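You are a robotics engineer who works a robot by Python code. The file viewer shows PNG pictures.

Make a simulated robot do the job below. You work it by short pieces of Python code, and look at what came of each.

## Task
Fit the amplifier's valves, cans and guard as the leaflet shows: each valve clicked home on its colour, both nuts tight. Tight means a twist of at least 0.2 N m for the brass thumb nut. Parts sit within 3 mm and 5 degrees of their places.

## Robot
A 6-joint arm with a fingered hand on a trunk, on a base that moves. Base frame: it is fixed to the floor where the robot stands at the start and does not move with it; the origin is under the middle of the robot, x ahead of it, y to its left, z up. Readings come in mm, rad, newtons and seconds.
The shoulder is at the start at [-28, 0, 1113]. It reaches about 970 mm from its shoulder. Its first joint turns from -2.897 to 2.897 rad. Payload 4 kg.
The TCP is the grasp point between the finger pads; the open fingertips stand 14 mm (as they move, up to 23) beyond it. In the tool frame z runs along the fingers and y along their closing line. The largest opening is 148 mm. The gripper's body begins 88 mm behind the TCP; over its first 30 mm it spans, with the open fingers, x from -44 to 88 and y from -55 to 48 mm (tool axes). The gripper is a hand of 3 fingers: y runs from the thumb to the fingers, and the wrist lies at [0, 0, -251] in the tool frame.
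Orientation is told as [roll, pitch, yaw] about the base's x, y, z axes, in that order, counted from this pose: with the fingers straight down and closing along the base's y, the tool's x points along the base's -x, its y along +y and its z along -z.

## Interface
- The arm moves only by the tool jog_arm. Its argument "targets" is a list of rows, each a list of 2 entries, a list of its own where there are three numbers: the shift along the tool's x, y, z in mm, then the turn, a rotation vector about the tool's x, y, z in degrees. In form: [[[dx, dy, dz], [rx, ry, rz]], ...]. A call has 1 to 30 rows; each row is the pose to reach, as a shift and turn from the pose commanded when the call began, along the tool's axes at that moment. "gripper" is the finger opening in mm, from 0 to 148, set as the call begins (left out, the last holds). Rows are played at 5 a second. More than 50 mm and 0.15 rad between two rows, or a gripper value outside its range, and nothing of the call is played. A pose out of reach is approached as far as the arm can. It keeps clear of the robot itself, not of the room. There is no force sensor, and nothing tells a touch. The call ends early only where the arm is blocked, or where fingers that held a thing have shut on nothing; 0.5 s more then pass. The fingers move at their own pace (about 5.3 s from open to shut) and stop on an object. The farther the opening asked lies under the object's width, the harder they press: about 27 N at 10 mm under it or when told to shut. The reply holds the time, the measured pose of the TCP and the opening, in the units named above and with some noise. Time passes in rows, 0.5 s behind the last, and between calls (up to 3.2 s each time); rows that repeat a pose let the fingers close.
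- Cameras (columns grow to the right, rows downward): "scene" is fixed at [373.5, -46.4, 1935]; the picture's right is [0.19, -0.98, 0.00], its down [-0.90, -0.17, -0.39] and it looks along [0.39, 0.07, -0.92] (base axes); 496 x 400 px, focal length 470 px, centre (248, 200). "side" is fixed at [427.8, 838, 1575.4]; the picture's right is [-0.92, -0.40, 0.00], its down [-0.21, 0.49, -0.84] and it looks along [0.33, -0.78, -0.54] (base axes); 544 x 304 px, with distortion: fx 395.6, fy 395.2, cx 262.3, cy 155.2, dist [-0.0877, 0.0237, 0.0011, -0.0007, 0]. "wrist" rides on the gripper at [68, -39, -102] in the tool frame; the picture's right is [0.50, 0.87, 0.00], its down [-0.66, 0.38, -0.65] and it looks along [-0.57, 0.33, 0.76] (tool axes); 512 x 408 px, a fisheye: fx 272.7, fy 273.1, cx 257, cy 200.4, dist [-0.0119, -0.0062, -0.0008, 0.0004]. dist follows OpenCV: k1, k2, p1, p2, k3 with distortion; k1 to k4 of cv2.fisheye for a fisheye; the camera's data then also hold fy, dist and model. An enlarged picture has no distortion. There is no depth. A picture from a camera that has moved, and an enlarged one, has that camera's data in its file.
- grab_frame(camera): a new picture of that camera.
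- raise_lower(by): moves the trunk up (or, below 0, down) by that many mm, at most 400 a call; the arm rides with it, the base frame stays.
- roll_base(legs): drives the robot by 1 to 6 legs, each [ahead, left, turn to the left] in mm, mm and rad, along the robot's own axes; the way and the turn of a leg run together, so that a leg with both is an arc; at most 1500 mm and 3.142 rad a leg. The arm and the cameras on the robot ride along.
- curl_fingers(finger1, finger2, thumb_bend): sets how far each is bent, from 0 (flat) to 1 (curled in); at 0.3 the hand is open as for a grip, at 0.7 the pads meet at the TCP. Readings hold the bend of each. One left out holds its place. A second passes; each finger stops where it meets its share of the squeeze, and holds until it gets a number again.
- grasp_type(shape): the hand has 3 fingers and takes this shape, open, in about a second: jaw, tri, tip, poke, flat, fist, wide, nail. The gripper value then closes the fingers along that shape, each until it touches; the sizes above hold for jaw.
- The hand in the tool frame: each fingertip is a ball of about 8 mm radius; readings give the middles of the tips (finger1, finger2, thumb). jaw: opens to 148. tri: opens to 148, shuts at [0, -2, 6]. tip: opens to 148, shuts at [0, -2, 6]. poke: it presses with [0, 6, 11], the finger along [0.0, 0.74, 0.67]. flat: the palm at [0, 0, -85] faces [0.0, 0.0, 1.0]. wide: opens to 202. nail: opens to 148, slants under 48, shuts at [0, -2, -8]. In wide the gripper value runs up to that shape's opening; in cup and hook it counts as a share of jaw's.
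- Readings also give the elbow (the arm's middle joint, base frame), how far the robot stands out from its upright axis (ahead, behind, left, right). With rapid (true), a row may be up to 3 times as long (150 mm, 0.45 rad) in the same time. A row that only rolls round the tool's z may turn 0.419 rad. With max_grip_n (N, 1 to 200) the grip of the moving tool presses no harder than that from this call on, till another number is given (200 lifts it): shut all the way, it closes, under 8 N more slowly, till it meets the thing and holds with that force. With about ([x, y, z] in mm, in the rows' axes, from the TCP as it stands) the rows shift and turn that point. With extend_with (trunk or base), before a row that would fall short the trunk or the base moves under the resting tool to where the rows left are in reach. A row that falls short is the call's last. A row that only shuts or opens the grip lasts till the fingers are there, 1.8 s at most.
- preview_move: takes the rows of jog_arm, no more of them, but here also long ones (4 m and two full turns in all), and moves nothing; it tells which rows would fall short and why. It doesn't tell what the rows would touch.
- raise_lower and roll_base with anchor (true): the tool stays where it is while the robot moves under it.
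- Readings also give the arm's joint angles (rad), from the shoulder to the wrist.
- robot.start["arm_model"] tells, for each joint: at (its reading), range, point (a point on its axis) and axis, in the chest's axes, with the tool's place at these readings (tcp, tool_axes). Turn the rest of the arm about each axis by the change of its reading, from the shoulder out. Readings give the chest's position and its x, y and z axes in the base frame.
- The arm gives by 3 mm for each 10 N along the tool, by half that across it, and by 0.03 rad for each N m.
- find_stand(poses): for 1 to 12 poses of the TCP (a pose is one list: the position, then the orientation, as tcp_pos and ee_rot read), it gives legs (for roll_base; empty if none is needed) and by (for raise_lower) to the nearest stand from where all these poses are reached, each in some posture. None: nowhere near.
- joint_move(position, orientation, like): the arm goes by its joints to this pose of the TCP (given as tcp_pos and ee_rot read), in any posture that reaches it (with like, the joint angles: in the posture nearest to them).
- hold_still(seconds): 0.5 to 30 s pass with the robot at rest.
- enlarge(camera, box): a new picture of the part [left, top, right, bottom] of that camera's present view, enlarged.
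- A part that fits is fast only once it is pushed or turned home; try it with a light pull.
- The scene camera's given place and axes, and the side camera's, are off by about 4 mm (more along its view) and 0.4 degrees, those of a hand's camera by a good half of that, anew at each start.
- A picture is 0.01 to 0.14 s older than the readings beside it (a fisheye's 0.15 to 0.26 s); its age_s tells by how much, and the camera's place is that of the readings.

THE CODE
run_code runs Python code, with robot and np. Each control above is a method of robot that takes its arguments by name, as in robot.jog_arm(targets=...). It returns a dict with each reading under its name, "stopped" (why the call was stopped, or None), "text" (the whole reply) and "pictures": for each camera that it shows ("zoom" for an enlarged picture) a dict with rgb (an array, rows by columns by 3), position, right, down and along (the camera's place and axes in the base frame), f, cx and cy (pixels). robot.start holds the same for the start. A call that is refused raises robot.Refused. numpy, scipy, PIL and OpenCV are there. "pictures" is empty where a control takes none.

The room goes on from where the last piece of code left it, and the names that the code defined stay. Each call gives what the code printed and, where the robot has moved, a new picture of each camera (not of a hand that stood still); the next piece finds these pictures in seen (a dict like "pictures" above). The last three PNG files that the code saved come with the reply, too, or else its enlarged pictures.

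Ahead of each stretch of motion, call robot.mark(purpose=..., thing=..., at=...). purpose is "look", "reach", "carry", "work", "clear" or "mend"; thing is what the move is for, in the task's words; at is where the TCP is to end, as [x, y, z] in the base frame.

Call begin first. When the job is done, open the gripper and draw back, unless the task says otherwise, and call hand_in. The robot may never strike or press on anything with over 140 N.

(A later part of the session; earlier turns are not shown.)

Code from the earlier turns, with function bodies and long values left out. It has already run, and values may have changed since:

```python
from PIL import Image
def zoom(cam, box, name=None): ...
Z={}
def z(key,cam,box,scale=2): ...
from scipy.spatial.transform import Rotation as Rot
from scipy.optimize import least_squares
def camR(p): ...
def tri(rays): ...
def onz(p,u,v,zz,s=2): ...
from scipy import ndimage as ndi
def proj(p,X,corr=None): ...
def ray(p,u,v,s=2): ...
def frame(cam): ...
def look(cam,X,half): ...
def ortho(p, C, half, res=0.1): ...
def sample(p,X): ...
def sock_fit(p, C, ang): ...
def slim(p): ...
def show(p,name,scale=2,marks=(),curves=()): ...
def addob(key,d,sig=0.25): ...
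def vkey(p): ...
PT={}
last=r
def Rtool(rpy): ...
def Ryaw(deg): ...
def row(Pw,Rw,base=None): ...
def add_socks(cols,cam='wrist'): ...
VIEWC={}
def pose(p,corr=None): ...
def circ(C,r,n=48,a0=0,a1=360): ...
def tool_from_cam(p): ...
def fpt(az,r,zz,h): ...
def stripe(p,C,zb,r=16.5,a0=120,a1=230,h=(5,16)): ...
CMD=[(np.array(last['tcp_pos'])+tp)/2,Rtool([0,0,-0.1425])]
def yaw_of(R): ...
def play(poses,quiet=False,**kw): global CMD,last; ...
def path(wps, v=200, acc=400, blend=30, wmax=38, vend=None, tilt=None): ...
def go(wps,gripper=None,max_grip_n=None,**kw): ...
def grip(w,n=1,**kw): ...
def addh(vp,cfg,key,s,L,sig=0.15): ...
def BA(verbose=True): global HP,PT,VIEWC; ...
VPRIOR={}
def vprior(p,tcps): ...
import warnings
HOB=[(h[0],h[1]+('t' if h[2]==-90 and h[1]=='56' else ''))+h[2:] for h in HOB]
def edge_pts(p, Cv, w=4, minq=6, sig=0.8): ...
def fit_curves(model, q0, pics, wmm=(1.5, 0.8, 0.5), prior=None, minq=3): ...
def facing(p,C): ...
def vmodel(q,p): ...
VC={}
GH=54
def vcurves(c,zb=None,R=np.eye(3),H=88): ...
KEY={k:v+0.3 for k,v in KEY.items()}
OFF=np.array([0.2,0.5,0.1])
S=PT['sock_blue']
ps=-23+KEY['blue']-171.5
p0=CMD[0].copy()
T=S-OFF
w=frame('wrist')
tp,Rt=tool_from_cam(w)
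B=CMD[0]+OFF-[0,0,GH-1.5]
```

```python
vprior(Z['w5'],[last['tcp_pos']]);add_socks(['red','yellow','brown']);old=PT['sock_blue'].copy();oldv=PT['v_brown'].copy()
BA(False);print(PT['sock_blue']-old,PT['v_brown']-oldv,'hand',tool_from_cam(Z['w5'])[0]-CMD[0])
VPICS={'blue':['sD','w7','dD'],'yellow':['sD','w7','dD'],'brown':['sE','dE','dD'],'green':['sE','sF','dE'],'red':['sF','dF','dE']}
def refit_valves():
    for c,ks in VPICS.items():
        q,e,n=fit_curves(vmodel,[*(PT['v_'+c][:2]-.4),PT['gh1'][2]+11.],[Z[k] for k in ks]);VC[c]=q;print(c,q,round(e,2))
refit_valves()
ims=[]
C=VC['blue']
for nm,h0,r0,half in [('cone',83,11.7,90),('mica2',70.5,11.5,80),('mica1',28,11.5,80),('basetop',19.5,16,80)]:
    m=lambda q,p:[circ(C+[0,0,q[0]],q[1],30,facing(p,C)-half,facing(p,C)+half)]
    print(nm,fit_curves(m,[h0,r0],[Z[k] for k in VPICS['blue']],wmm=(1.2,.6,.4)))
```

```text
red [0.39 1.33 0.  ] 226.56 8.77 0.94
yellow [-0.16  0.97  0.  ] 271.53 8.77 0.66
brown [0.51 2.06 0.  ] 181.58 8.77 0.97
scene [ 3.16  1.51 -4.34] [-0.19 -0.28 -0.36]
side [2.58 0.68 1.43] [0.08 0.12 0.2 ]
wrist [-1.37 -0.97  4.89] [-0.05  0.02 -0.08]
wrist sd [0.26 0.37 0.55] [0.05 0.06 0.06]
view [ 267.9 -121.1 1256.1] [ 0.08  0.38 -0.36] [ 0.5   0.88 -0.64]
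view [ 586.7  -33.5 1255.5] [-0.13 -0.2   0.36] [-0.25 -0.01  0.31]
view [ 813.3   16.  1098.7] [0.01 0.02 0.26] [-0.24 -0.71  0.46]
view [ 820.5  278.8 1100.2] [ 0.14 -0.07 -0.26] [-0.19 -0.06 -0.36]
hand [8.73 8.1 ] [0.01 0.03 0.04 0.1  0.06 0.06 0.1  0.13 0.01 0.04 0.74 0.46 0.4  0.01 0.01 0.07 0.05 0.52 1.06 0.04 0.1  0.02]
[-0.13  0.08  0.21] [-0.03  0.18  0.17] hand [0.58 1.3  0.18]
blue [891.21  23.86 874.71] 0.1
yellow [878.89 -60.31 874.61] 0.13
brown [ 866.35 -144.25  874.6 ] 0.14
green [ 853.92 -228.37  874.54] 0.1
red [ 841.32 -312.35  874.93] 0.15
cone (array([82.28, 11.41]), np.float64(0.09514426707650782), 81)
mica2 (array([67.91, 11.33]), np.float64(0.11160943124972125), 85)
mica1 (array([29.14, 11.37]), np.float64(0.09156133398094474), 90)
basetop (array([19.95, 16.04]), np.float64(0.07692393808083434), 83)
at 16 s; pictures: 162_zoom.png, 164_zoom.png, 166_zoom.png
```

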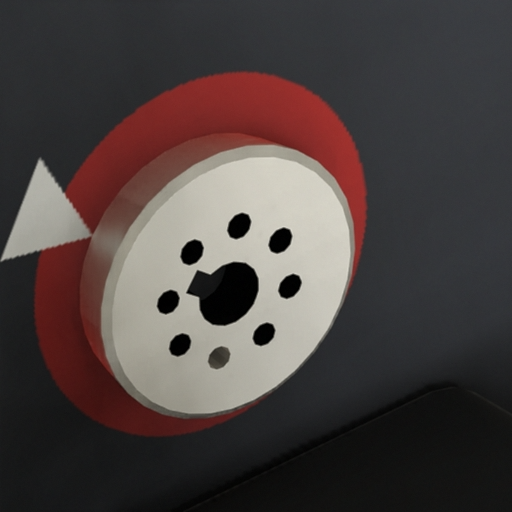

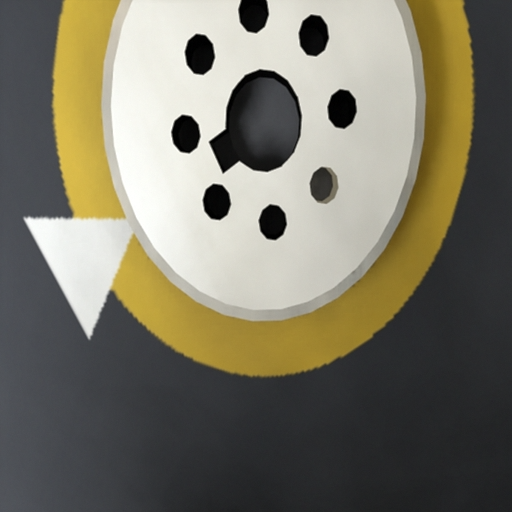

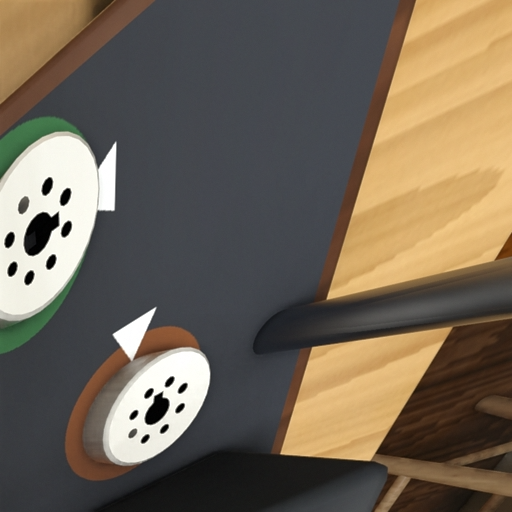

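```python
VH={'blue':(82.3,67.9,29.1),'red':(82.3,67.9,29.1)}
for c,g in {'yellow':(52.3,38,29.1),'green':(52.3,38,29.1),'brown':(86.3,72,29.1)}.items():
    C=VC[c];o=[]
    for h0 in g:
        m=lambda q,p:[circ(C+[0,0,q[0]],q[1],30,facing(p,C)-80,facing(p,C)+80)]
        q,e,n=fit_curves(m,[h0,11.4],[Z[k] for k in VPICS[c]],wmm=(1.5,.6,.4));o.append(q)
    print(c,np.array(o).ravel());VH[c]=tuple(x[0] for x in o)
def Rtilt(q): return Rot.from_rotvec([q[3]/1000,q[4]/1000,0]).as_matrix()
def heldmodel(c):
    def m(q,p):
        C=np.array(q[:3]);R=Rtilt(q);a=facing(p,C);hf=60 if p['cam']=='wrist' else 80
        L=[(0,16),(VH[c][2],11.35),(VH[c][1],11.35),(VH[c][0],11.4)]
        if p['cam']=='scene': L=L[:1]
        return [C+circ([0,0,h],r,30,a-hf,a+hf)@R.T for h,r in L]
    return m
def stripe2(p,q,a):
    aa=np.arange(a-25,a+25,.25);t=np.radians(aa)
    X=q[:3]+np.stack([np.stack([16.5*np.cos(t),16.5*np.sin(t),0*t+hh],-1) for hh in np.linspace(4,15,12)])@Rtilt(q).T
    v=np.nanmean(sample(p,X).min(-1),0); v=v-np.nanmedian(v); m=v>np.nanmax(v)*.5
    return np.round([aa[m].mean(), aa[m].max()-aa[m].min()],1)
def fit_held(c,B,keys=('d5','w5','s5'),wmm=(2,1.2,.7,.4)):
    m=heldmodel(c);q,e,n=fit_curves(m,np.r_[B,0,0] if len(B)==3 else B,[Z[k] for k in keys],wmm=wmm,minq=2)
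    print('base-socket',q[:3]-PT['sock_'+c],'tilt mrad',q[3:],'tip',q[:3]+Rtilt(q)@[0,0,-14]-PT['sock_'+c],'res',round(e,2),n,'stripe',[stripe2(Z[k],q,KEY[c]) for k in keys],'key',KEY[c])
    for k in keys: show(Z[k],k,scale=2,curves=m(q,Z[k]),marks=[PT['sock_'+c]])
    return q
q=fit_held('blue',B+[.5,.8,0])
```

```text
yellow [52.31 11.44 38.12 11.36 28.73 11.17]
green [52.49 11.44 38.19 11.31 29.1  11.44]
brown [86.46 11.45 72.08 11.24 29.15 11.31]
base-socket [ 0.79  0.72 28.12] tilt mrad [ -6.06 -20.9 ] tip [ 1.09  0.63 14.12] res 0.11 219 stripe [array([132.9,  11.2]), array([131.6,  11.2]), array([136.9,  12.2])] key 136.5
at 16 s; pictures: d5.png, w5.png, s5.png
```

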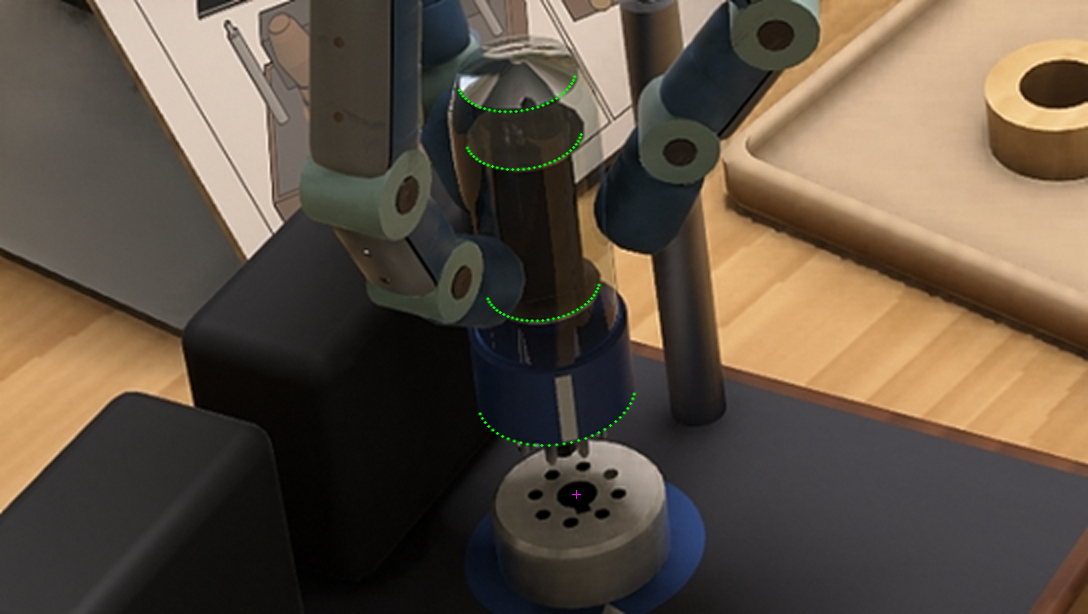

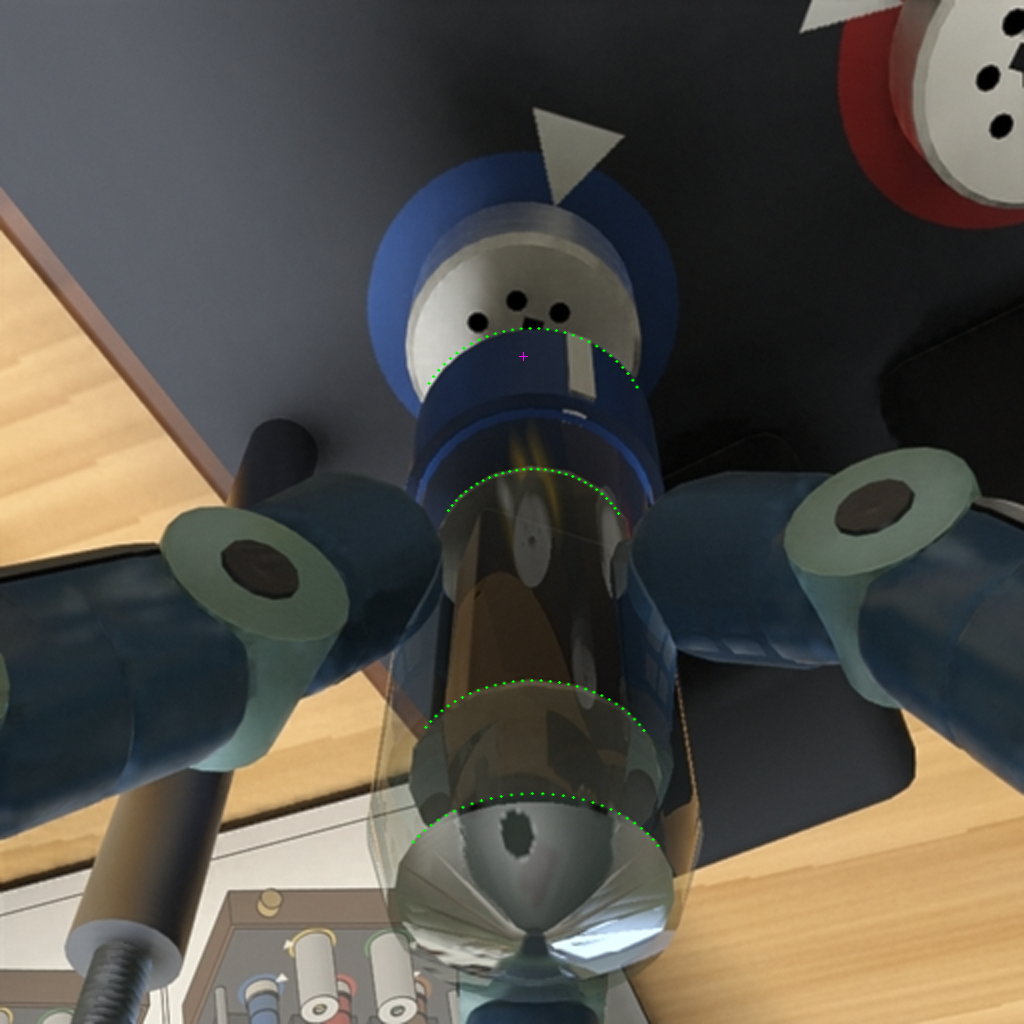

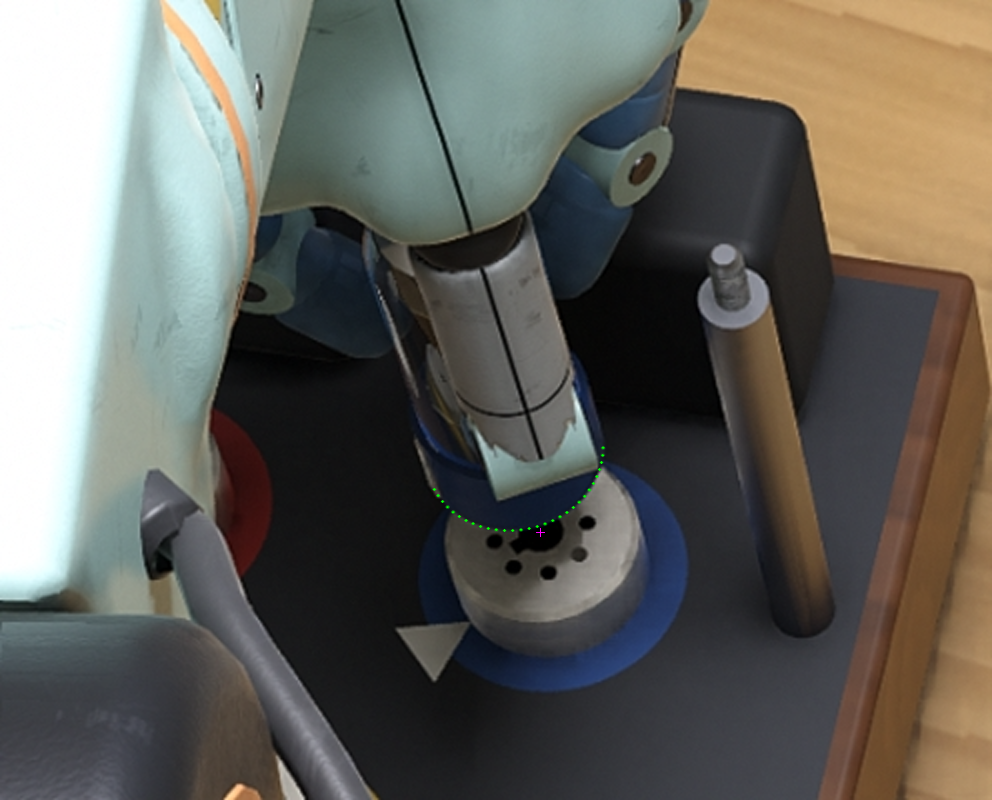

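```python
def sil(p,C,R,r,h0,h1,n=20):
    o=R.T@(pose(p)[0]-C);a=np.arctan2(o[1],o[0]);b=np.arccos(r/np.hypot(*o[:2]));h=np.linspace(h0,h1,n)
    return [C+np.stack([0*h+r*np.cos(a+s*b),0*h+r*np.sin(a+s*b),h],-1)@R.T for s in(1,-1)]
def heldmodel(c):
    def m(q,p):
        C=np.array(q[:3]);R=Rtilt(q);a=facing(p,C);hf=60 if p['cam']=='wrist' else 80
        L=[(0,16,hf),(20,16,hf),(VH[c][2],11.3,hf),(VH[c][1],11.3,hf+15),(VH[c][0],11.4,hf+25)]
        if p['cam']=='scene': L=L[:2]
        return [C+circ([0,0,h],r,30,a-w,a+w)@R.T for h,r,w in L]+sil(p,C,R,16,2,18,10)
    return m
for q0 in (q,np.r_[q[:3],0,0],np.r_[q[:3]+[0,0,-.5],0,-8]):
    q1=fit_held('blue',q0,wmm=(1.2,.9,.7,.4))
for k in ('d5','w5'):
    p=Z[k];o,R=pose(p)
    print(k,[ (lambda e:round(float(np.median(((e[0]-proj(p,Cv))*e[1]).sum(1)[e[2]]))/p['f']*((Cv[0]-o)@R[:,2]),2))(edge_pts(p,Cv,w=4 if k=='w5' else 2,minq=2)) for Cv in heldmodel('blue')(q1,p)])
```

```text
base-socket [ 0.66  1.1  28.34] tilt mrad [ -2.95 -21.67] tip [ 0.97  1.06 14.34] res 0.14 322 stripe [array([133.1,  11.2]), array([132.6,  11.2]), array([142.,  12.])] key 136.5
base-socket [ 0.66  1.11 28.32] tilt mrad [ -2.87 -21.51] tip [ 0.96  1.07 14.32] res 0.14 314 stripe [array([133.2,  11.5]), array([132.8,  11. ]), array([142.1,  11.8])] key 136.5
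base-socket [ 0.65  1.11 28.37] tilt mrad [ -3.01 -21.76] tip [ 0.95  1.07 14.38] res 0.13 316 stripe [array([133.1,  11.2]), array([132.6,  11.2]), array([142.1,  11.8])] key 136.5
d5 [np.float64(-0.1), np.float64(0.51), np.float64(0.4), np.float64(0.4), np.float64(-0.1), np.float64(-0.26), np.float64(0.1)]
w5 [np.float64(-0.26), np.float64(0.0), np.float64(0.17), np.float64(0.0), np.float64(-0.04), np.float64(-0.36), np.float64(-0.13)]
at 16 s; pictures: d5.png, w5.png, s5.png
```

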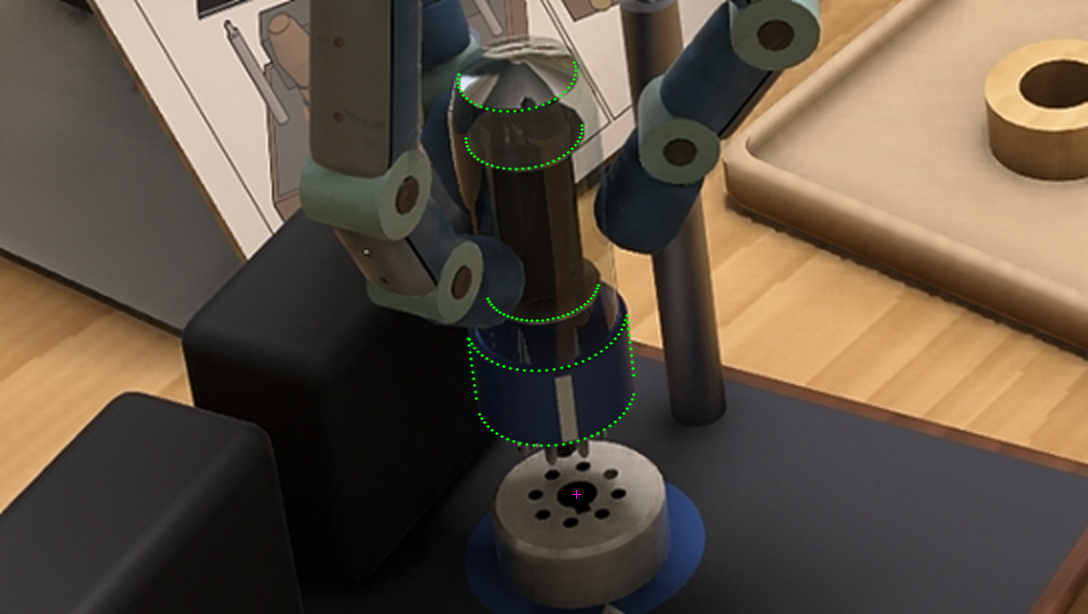

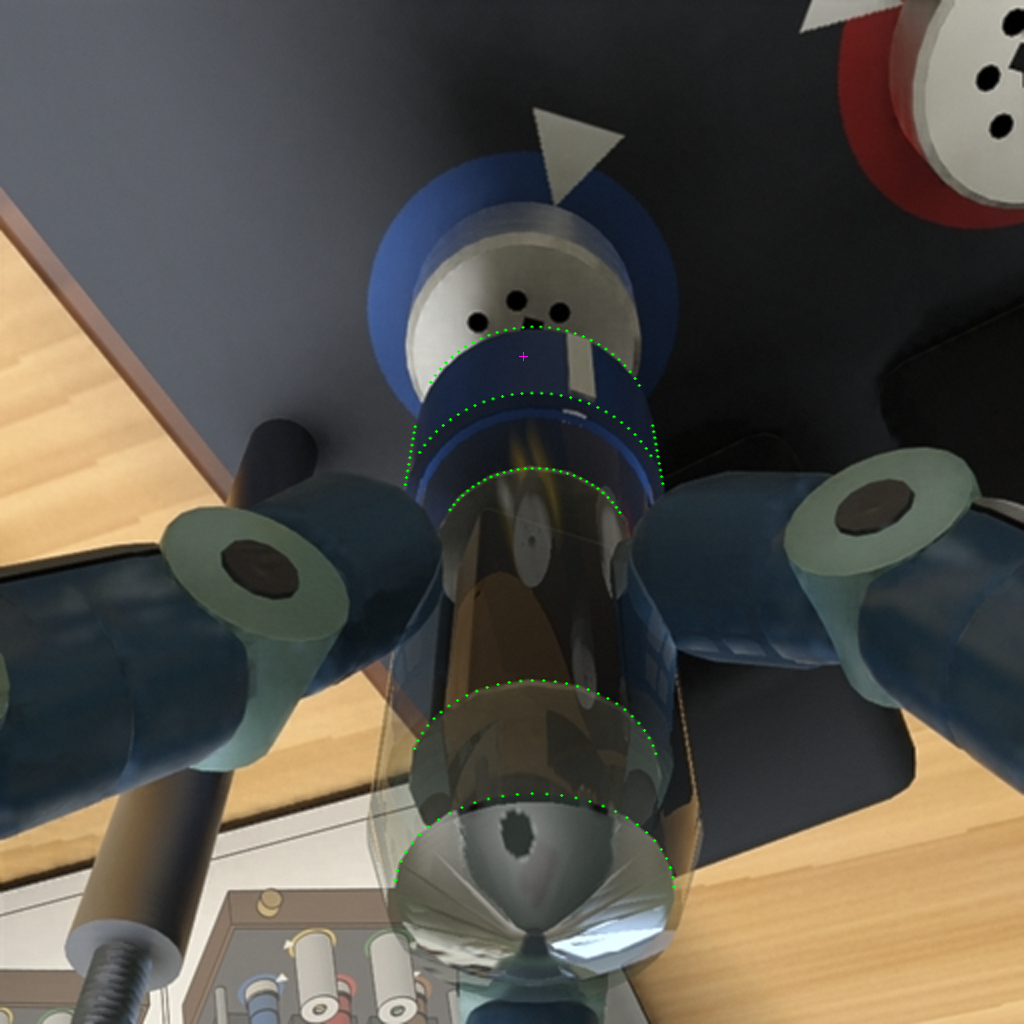

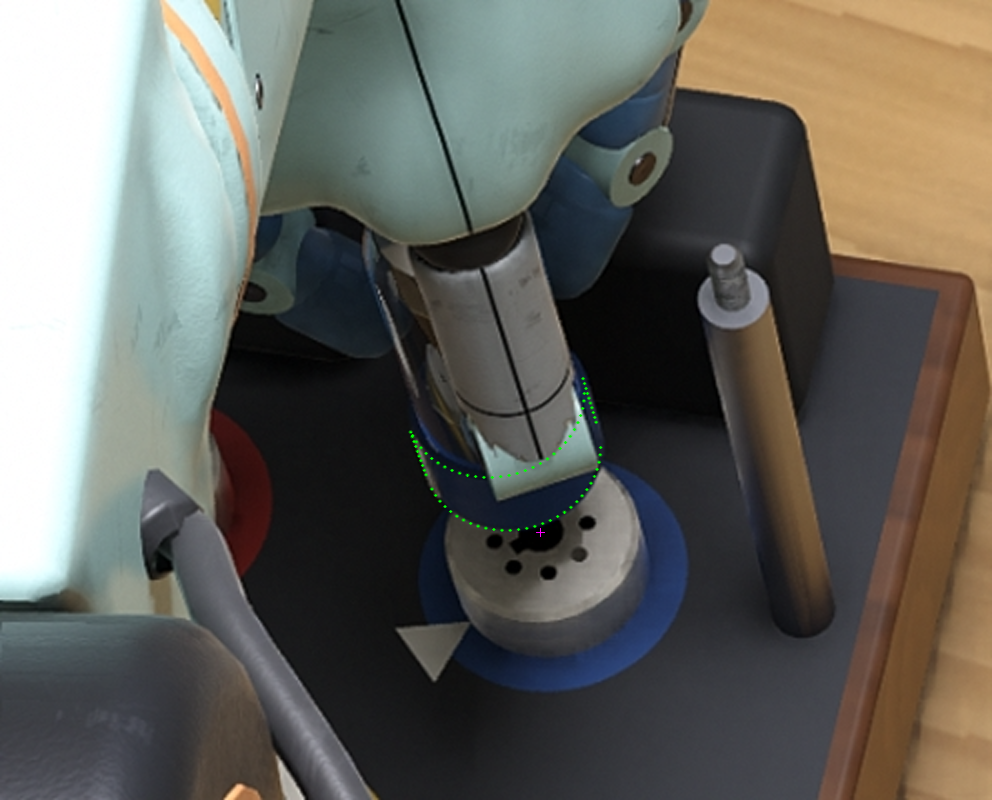

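```python
def align(q,dyaw,S,gaps,nalign=3,k=1.0):
    # poses that bring the held part's base point q[:3] upright on to the axis through S, at the given gaps
    Rc=Rot.from_rotvec([0,0,np.radians(dyaw)])*Rot.from_rotvec([-k*q[3]/1000,-k*q[4]/1000,0]);rv=Rc.as_rotvec()
    out=[]
    for i,g in enumerate(gaps):
        a=min(1,(i+1)/nalign);Ri=Rot.from_rotvec(rv*a).as_matrix()
        Bp=np.r_[q[:2]+(S[:2]-q[:2])*a,S[2]+g]
        out.append((Bp+Ri@(CMD[0]-q[:3]),Ri@CMD[1]))
    return out
def views(B,S=None,cams=('side','scene','wrist')):
    for cam,k,dz,h in (('side','d5',30,55),('scene','s5',20,70),('wrist','w5',30,55)):
        if cam in cams: Z[k]=look(cam,B+[0,0,dz],h)
S=PT['sock_blue'];q=np.r_[S+[.7,.9,28.2],-3.5,-18]
play(align(q,3.7,S,[26,22,18,16,14,12,10,8,7]))
views(S+[0,0,7]);q=fit_held('blue',S+[0,0,7])
```

```text
t 18.5 cmd [889.63 238.96 975.54] -54.3 err [ 1.07  0.24 -1.34] mrad [-2.26 -4.58 -2.23] w 28.2 tips r [19.56 18.23 19.31] z [5.3 4.6 4.2] q [-0.346, 0.588, 0.0, 1.381, -0.054, 1.054, -0.393] []
base-socket [ 0.63 -1.8   3.76] tilt mrad [ 9.95 20.78] tip [  0.34  -1.66 -10.23] res 0.11 268 stripe [array([134.8,  11.5]), array([136. ,  11.5]), array([125.8,  11. ])] key 136.5
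at 18 s; pictures: scene, wrist, side, d5.png, w5.png, s5.png
```

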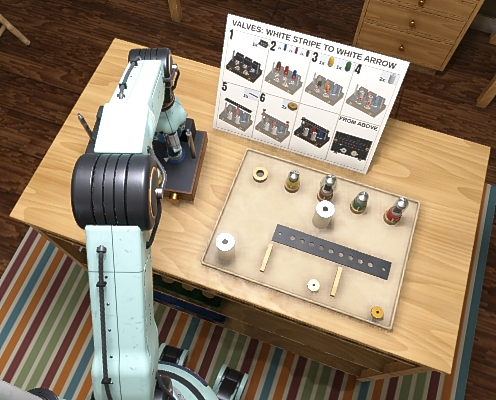

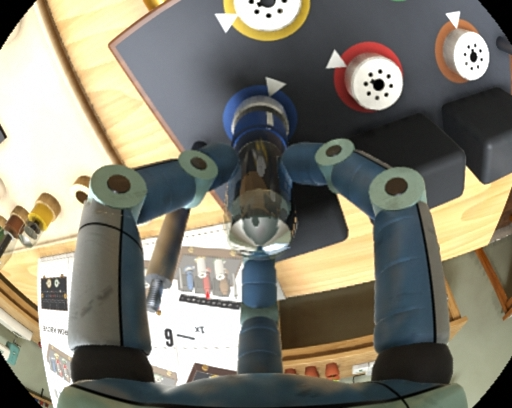

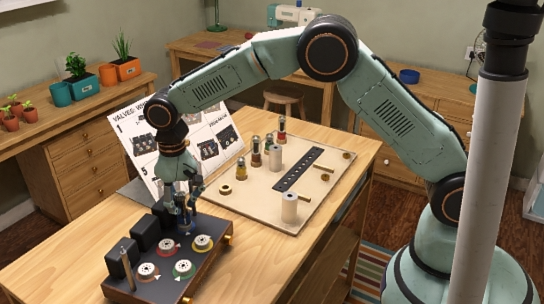

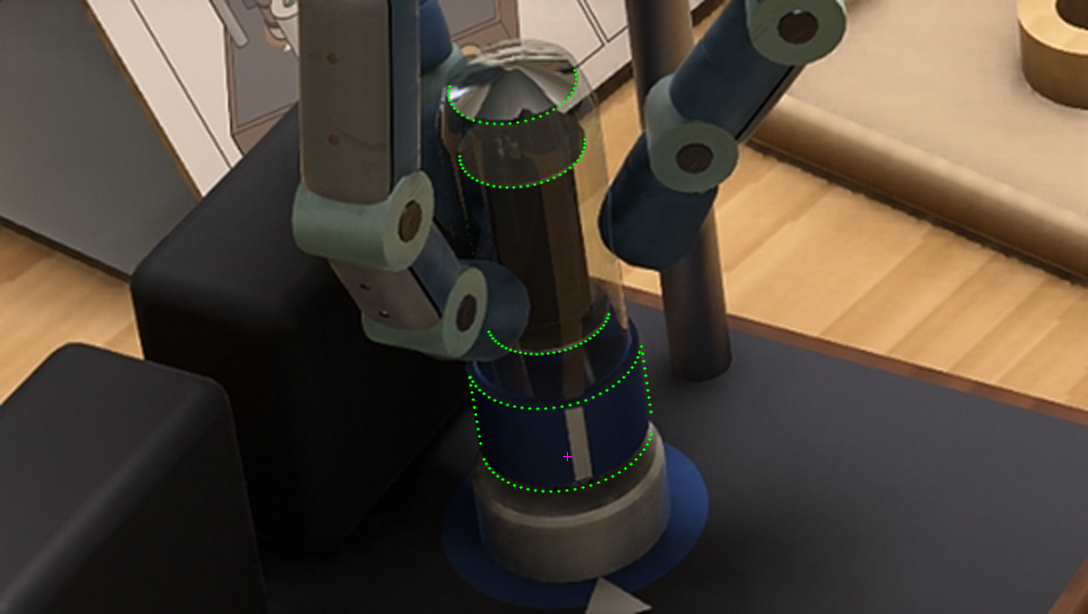

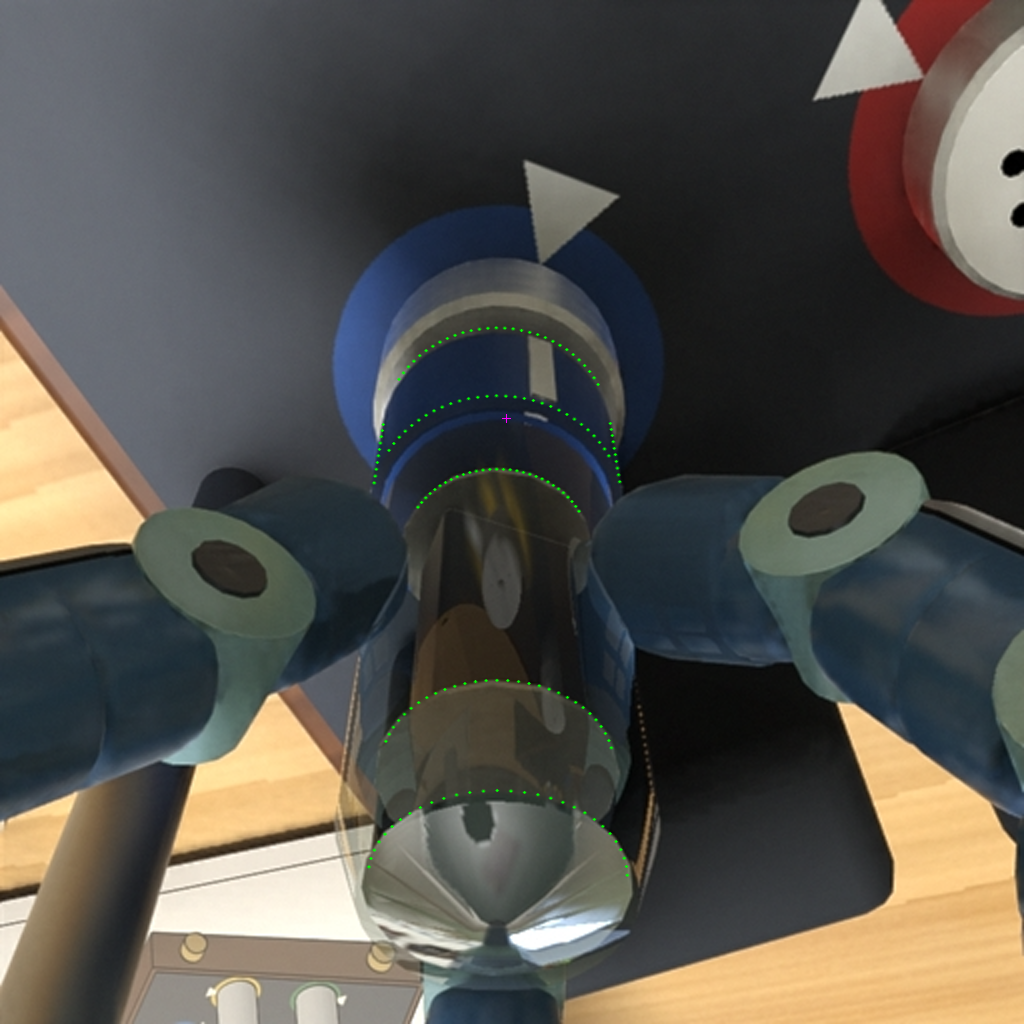

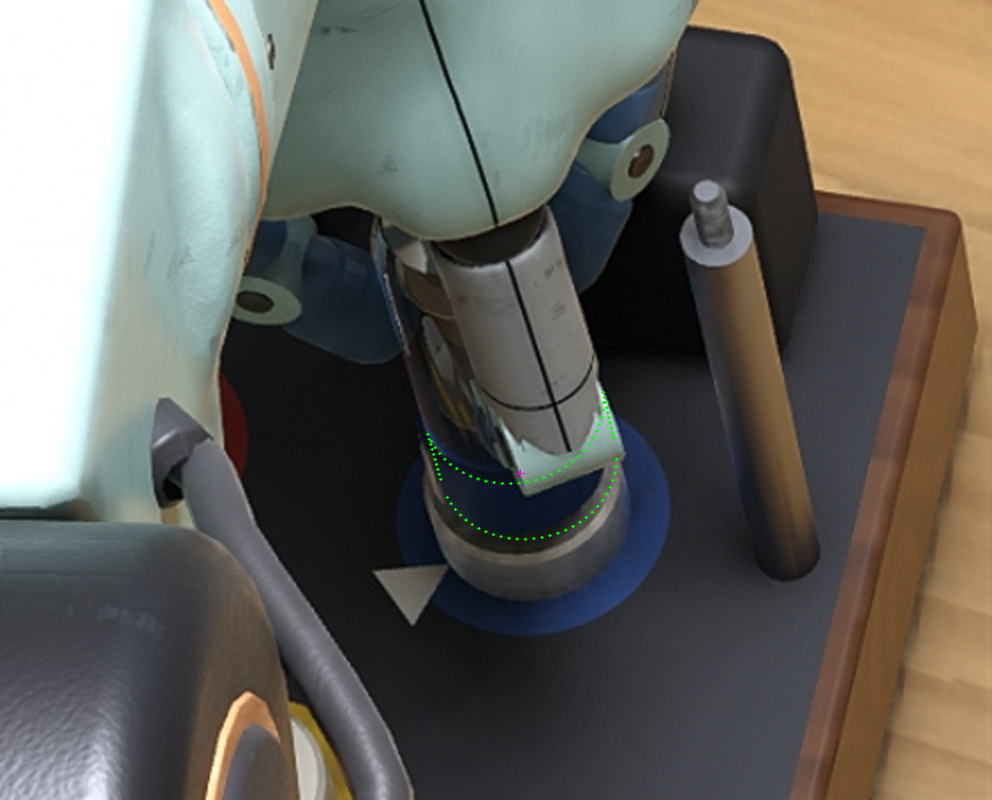

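```python
DZ=PT['arr_red'][2]-PT['sock_red'][2]
for c,ks in {'red':['sB','dB'],'yellow':['sB','dB'],'blue':['sB','dB']}.items():
    C=PT['sock_'+c]
    print(fit_curves(lambda q,p:[circ(C+[q[2],q[3],q[0]],q[1],50,facing(p,C)-110,facing(p,C)+110)],[DZ,26,0,0],[Z[k] for k in ks],wmm=(2,1,.5)),
      fit_curves(lambda q,p:sil(p,C,np.eye(3),q[0],-13,-3),[18.5],[Z[k] for k in ks],wmm=(1.5,1,.5)))
print(DZ)
```

```text
(array([-15.34,  25.15,  -0.01,   0.03]), np.float64(0.0023073259745091186), 92) (array([17.92]), np.float64(0.13254828126121668), 58)
(array([-15.36,  25.16,  -0.08,   0.01]), np.float64(0.003941566391217365), 97) (array([17.72]), np.float64(0.16698827827311044), 69)
(array([-15.37,  25.13,  -0.  ,  -0.07]), np.float64(0.002240901868299258), 93) (array([17.89]), np.float64(0.09622379757661971), 70)
-15.219011374164552
at 18 s; pictures: none, as the robot has not moved
```

```python
def inview(f,X,m=5):
    u,v=proj(f,X);return m<u<512-m and m<v<408-m
def fix_view(items=None,wmm=(2.5,1.5,.8,.4)):
    f=frame('wrist');k=vkey(f);VIEWC[k]=np.zeros(6);vprior(f,[last['tcp_pos']])
    v0=np.r_[camR(f).T@VPRIOR[k],0,0,0];VIEWC[k]=v0
    if items is None: items=[(PT['sock_'+c]+[0,0,-15.3],25.1,100) for c in KEY]
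    pics=[]
    for C,r,hf in items:
        if inview(f,C,-10):
            try: p=look('wrist',C,r+8)
            except Exception: continue
            a=facing(p,C);p['cv']=[circ(C,r,60,a-hf,a+hf)];pics.append(p)
    def m(q,p): VIEWC[k]=q*[1,1,1,.001,.001,.001];return p['cv']
    q,e,n=fit_curves(m,v0,pics,wmm=wmm,prior=np.array([.5,.5,.5,.5,.5,.5]))
    VIEWC[k]=q*[1,1,1,.001,.001,.001];tp,Rt=tool_from_cam(f)
    print('view corr',q-v0,'res',round(e,2),n,'hand-cmd',tp-CMD[0],Rot.from_matrix(Rt@CMD[1].T).as_rotvec()*1000)
    return tp,Rt
fix_view();q=fit_held('blue',S+[0,0,6.5],wmm=(1,.7,.4))
```

```text
view corr [ 0.7  -0.44 -0.18  0.11  0.23  0.17] res 0.03 217 hand-cmd [ 0.72  0.78 -0.91] [-3.05 -4.62 -1.96]
base-socket [ 0.08 -0.27  5.72] tilt mrad [4.1  5.46] tip [ 0.   -0.21 -8.28] res 0.11 334 stripe [array([136.2,  11.5]), array([136.5,  11.5]), array([138.1,  11.8])] key 136.5
at 18 s; pictures: d5.png, w5.png, s5.png
```

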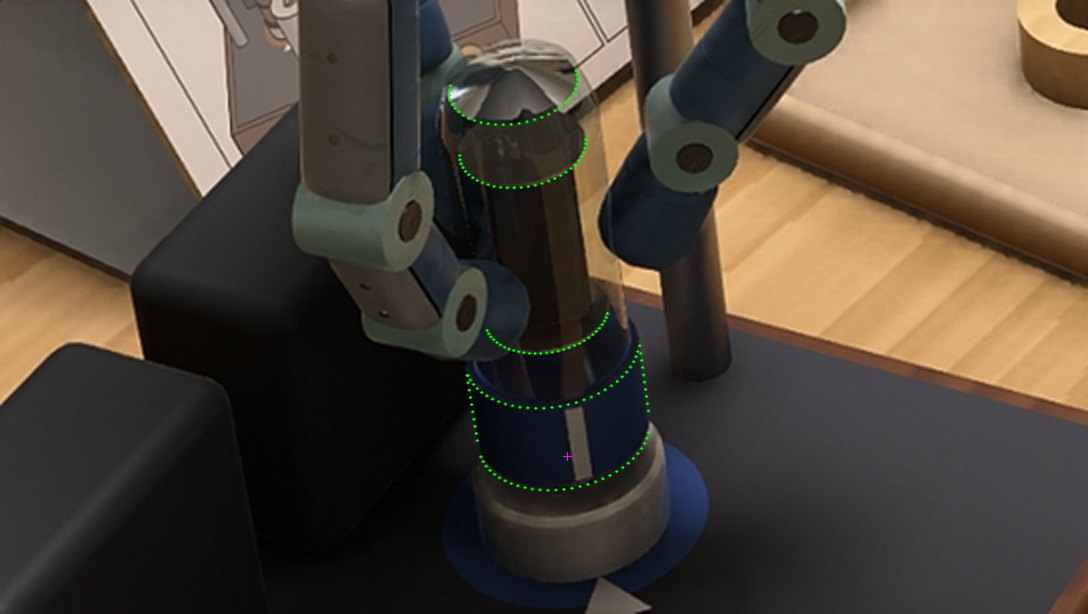

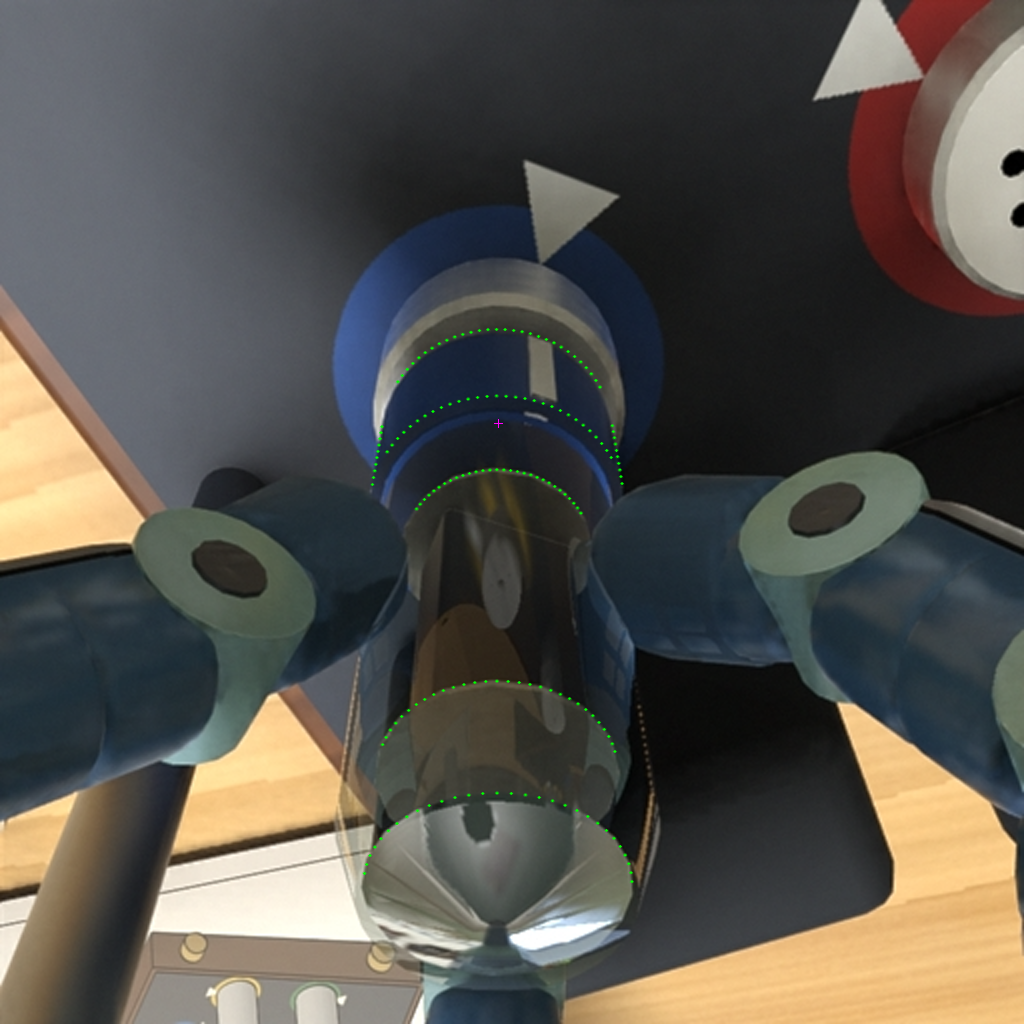

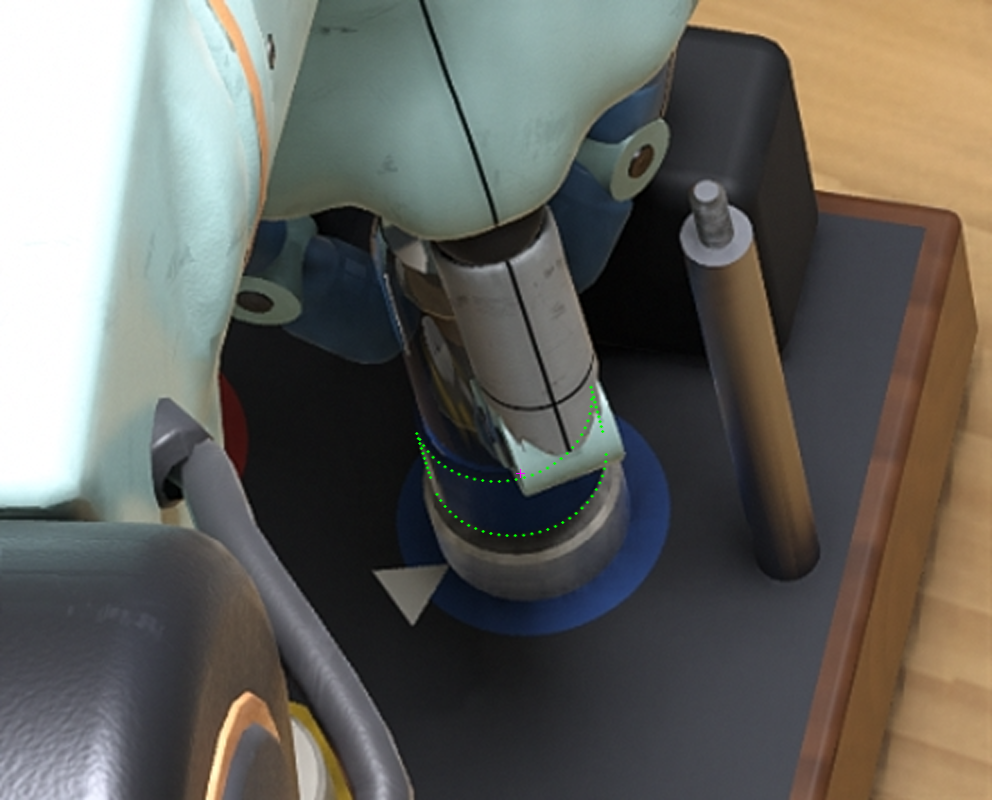

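```python
def dz(seq,**kw): 
    p0=CMD[0].copy();return play([(p0+[0,0,d],CMD[1]) for d in seq],**kw)
robot.mark(purpose='work',thing='blue valve',at=[float(S[0]),float(S[1]),969])
zhome=CMD[0][2]-5.7
dz([-2,-4,-6,-8,-10,-12,-13.7])
fix_view();views(S);q=fit_held('blue',S+[0,0,.5],wmm=(2,1,.7,.4))
```

```text
t 20.0 cmd [889.63 238.96 961.84] -54.3 err [-0.33  1.04  5.86] mrad [-1.33 -7.6  -3.26] w 28.1 tips r [19.56 17.31 18.81] z [5.3 4.  4. ] q [-0.344, 0.595, 0.0, 1.391, -0.052, 1.033, -0.394] []
view corr [ 0.09 -0.2   0.51  0.06  0.25 -0.02] res 0.03 214 hand-cmd [0.29 0.94 6.44] [-1.52 -8.52 -1.84]
base-socket [-0.64  0.56  0.25] tilt mrad [6.46 8.62] tip [ -0.76   0.65 -13.75] res 0.13 317 stripe [array([135.9,  11.2]), array([137.5,  11.5]), array([139.8,  17.5])] key 136.5
at 20 s; pictures: scene, wrist, side, d5.png, w5.png, s5.png
```

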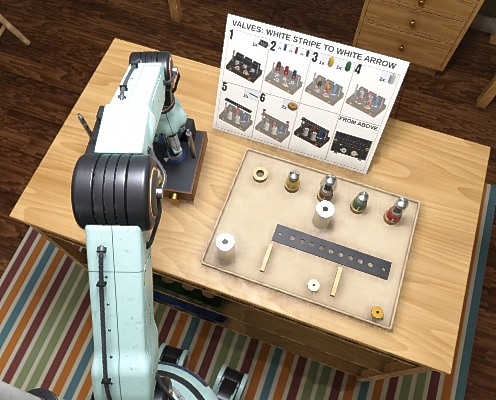

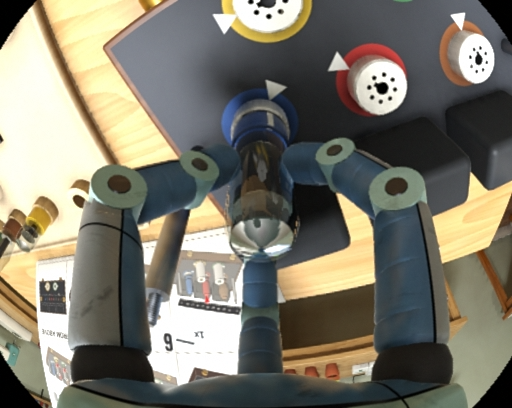

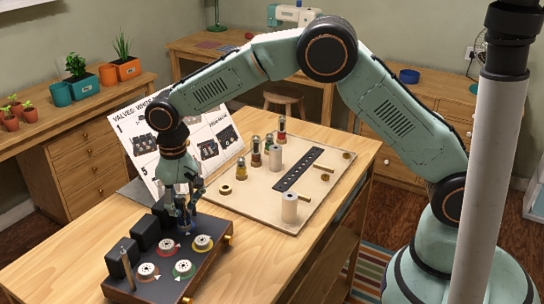

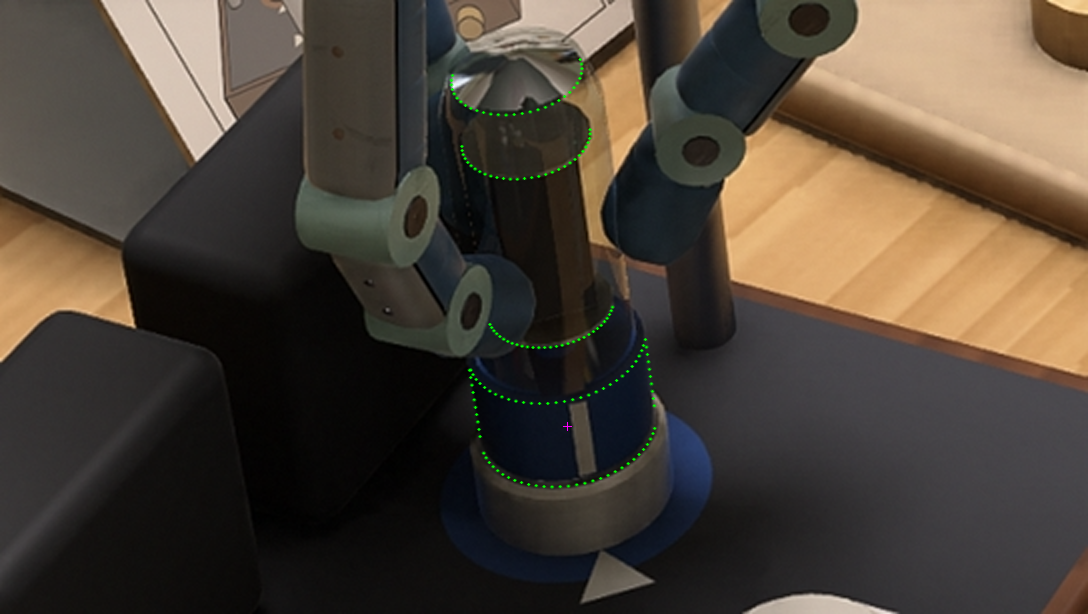

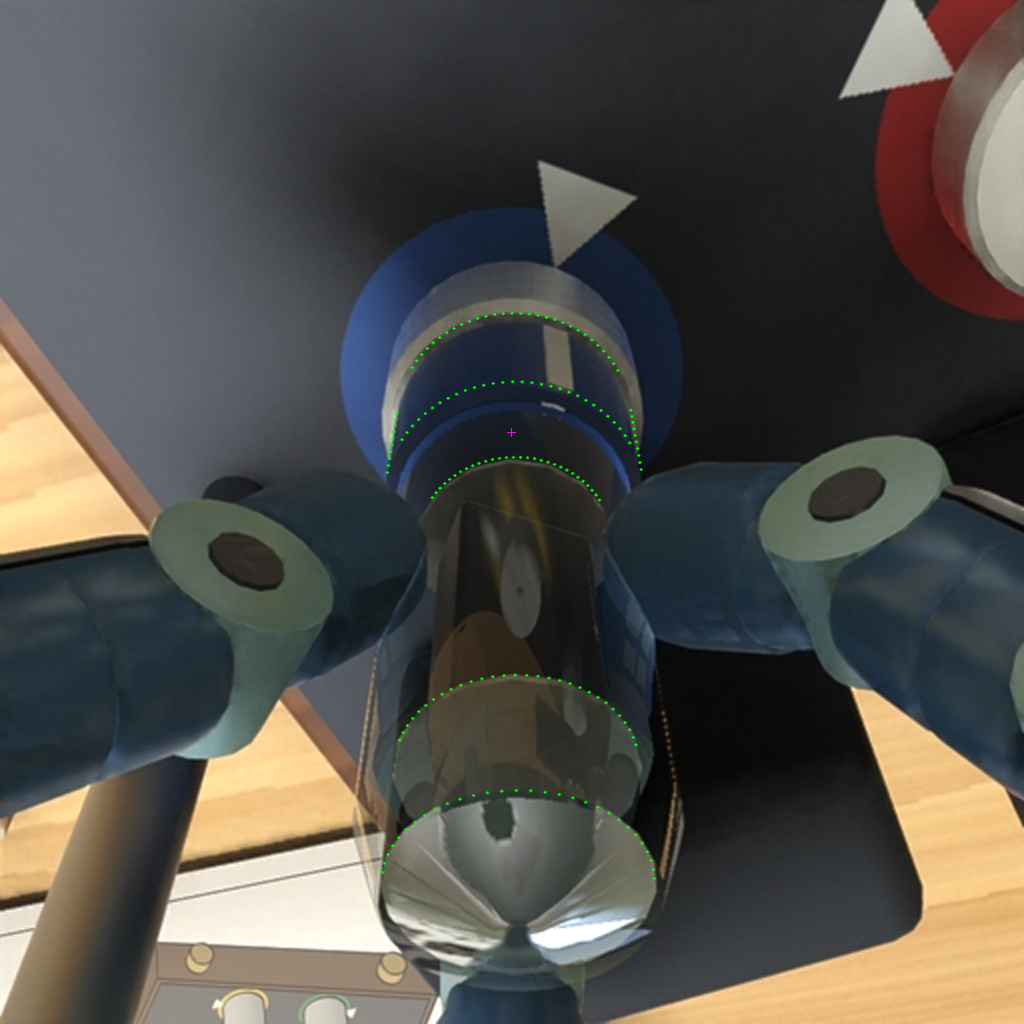

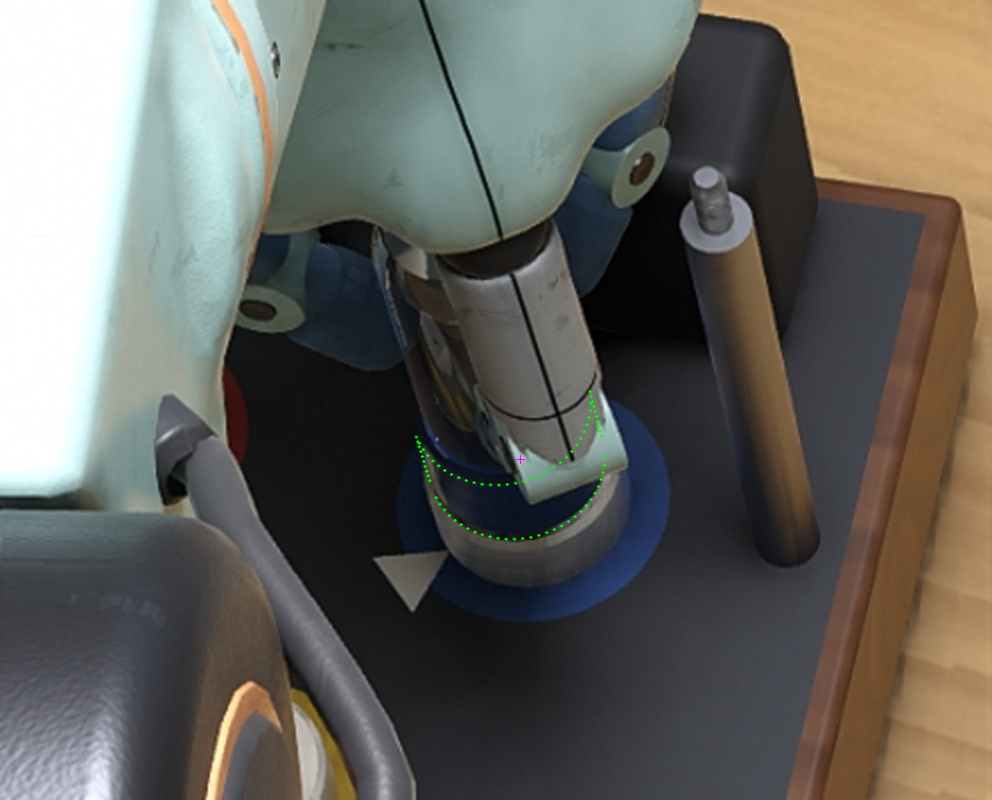

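```python
def side_h(c,p=None):
    S=PT['sock_'+c];p=p or look('side',S+[0,0,30],55);a=facing(p,S);o=[]
    for h,r in [(VH[c][2],11.3),(VH[c][1],11.3),(VH[c][0],11.4)]:
        o.append(fit_curves(lambda q,p:[circ(S+[0,0,h+q[0]],r,30,a-60,a+60)],[0.5],[p],wmm=(2,1,.5),minq=2)[0][0])
    return np.array(o),p
h0,pa=side_h('blue')
dz([4,8,10.5])
h1,pb=side_h('blue');print(h0,h1);fix_view()
Image.fromarray(np.hstack([pa['rgb'][:,170:400],pb['rgb'][:,170:400]])).resize((1380,921),Image.BICUBIC).save('cmp.png')
```

```text
t 20.8 cmd [889.63 238.96 972.34] -54.3 err [-0.23  0.64 -3.64] mrad [-4.59 -1.33 -2.19] w 27.9 tips r [19.56 17.31 18.81] z [5.3 4.  4. ] q [-0.346, 0.592, 0.0, 1.389, -0.052, 1.042, -0.394] []
[-0.08  0.23  1.33] [-0.07  0.25  1.32]
view corr [-0.06 -0.05  0.95 -0.03  0.39 -0.01] res 0.03 215 hand-cmd [ 0.2  0.9 -3.5] [-2.16 -2.72 -2.3 ]
at 21 s; pictures: scene, wrist, side, cmp.png
```

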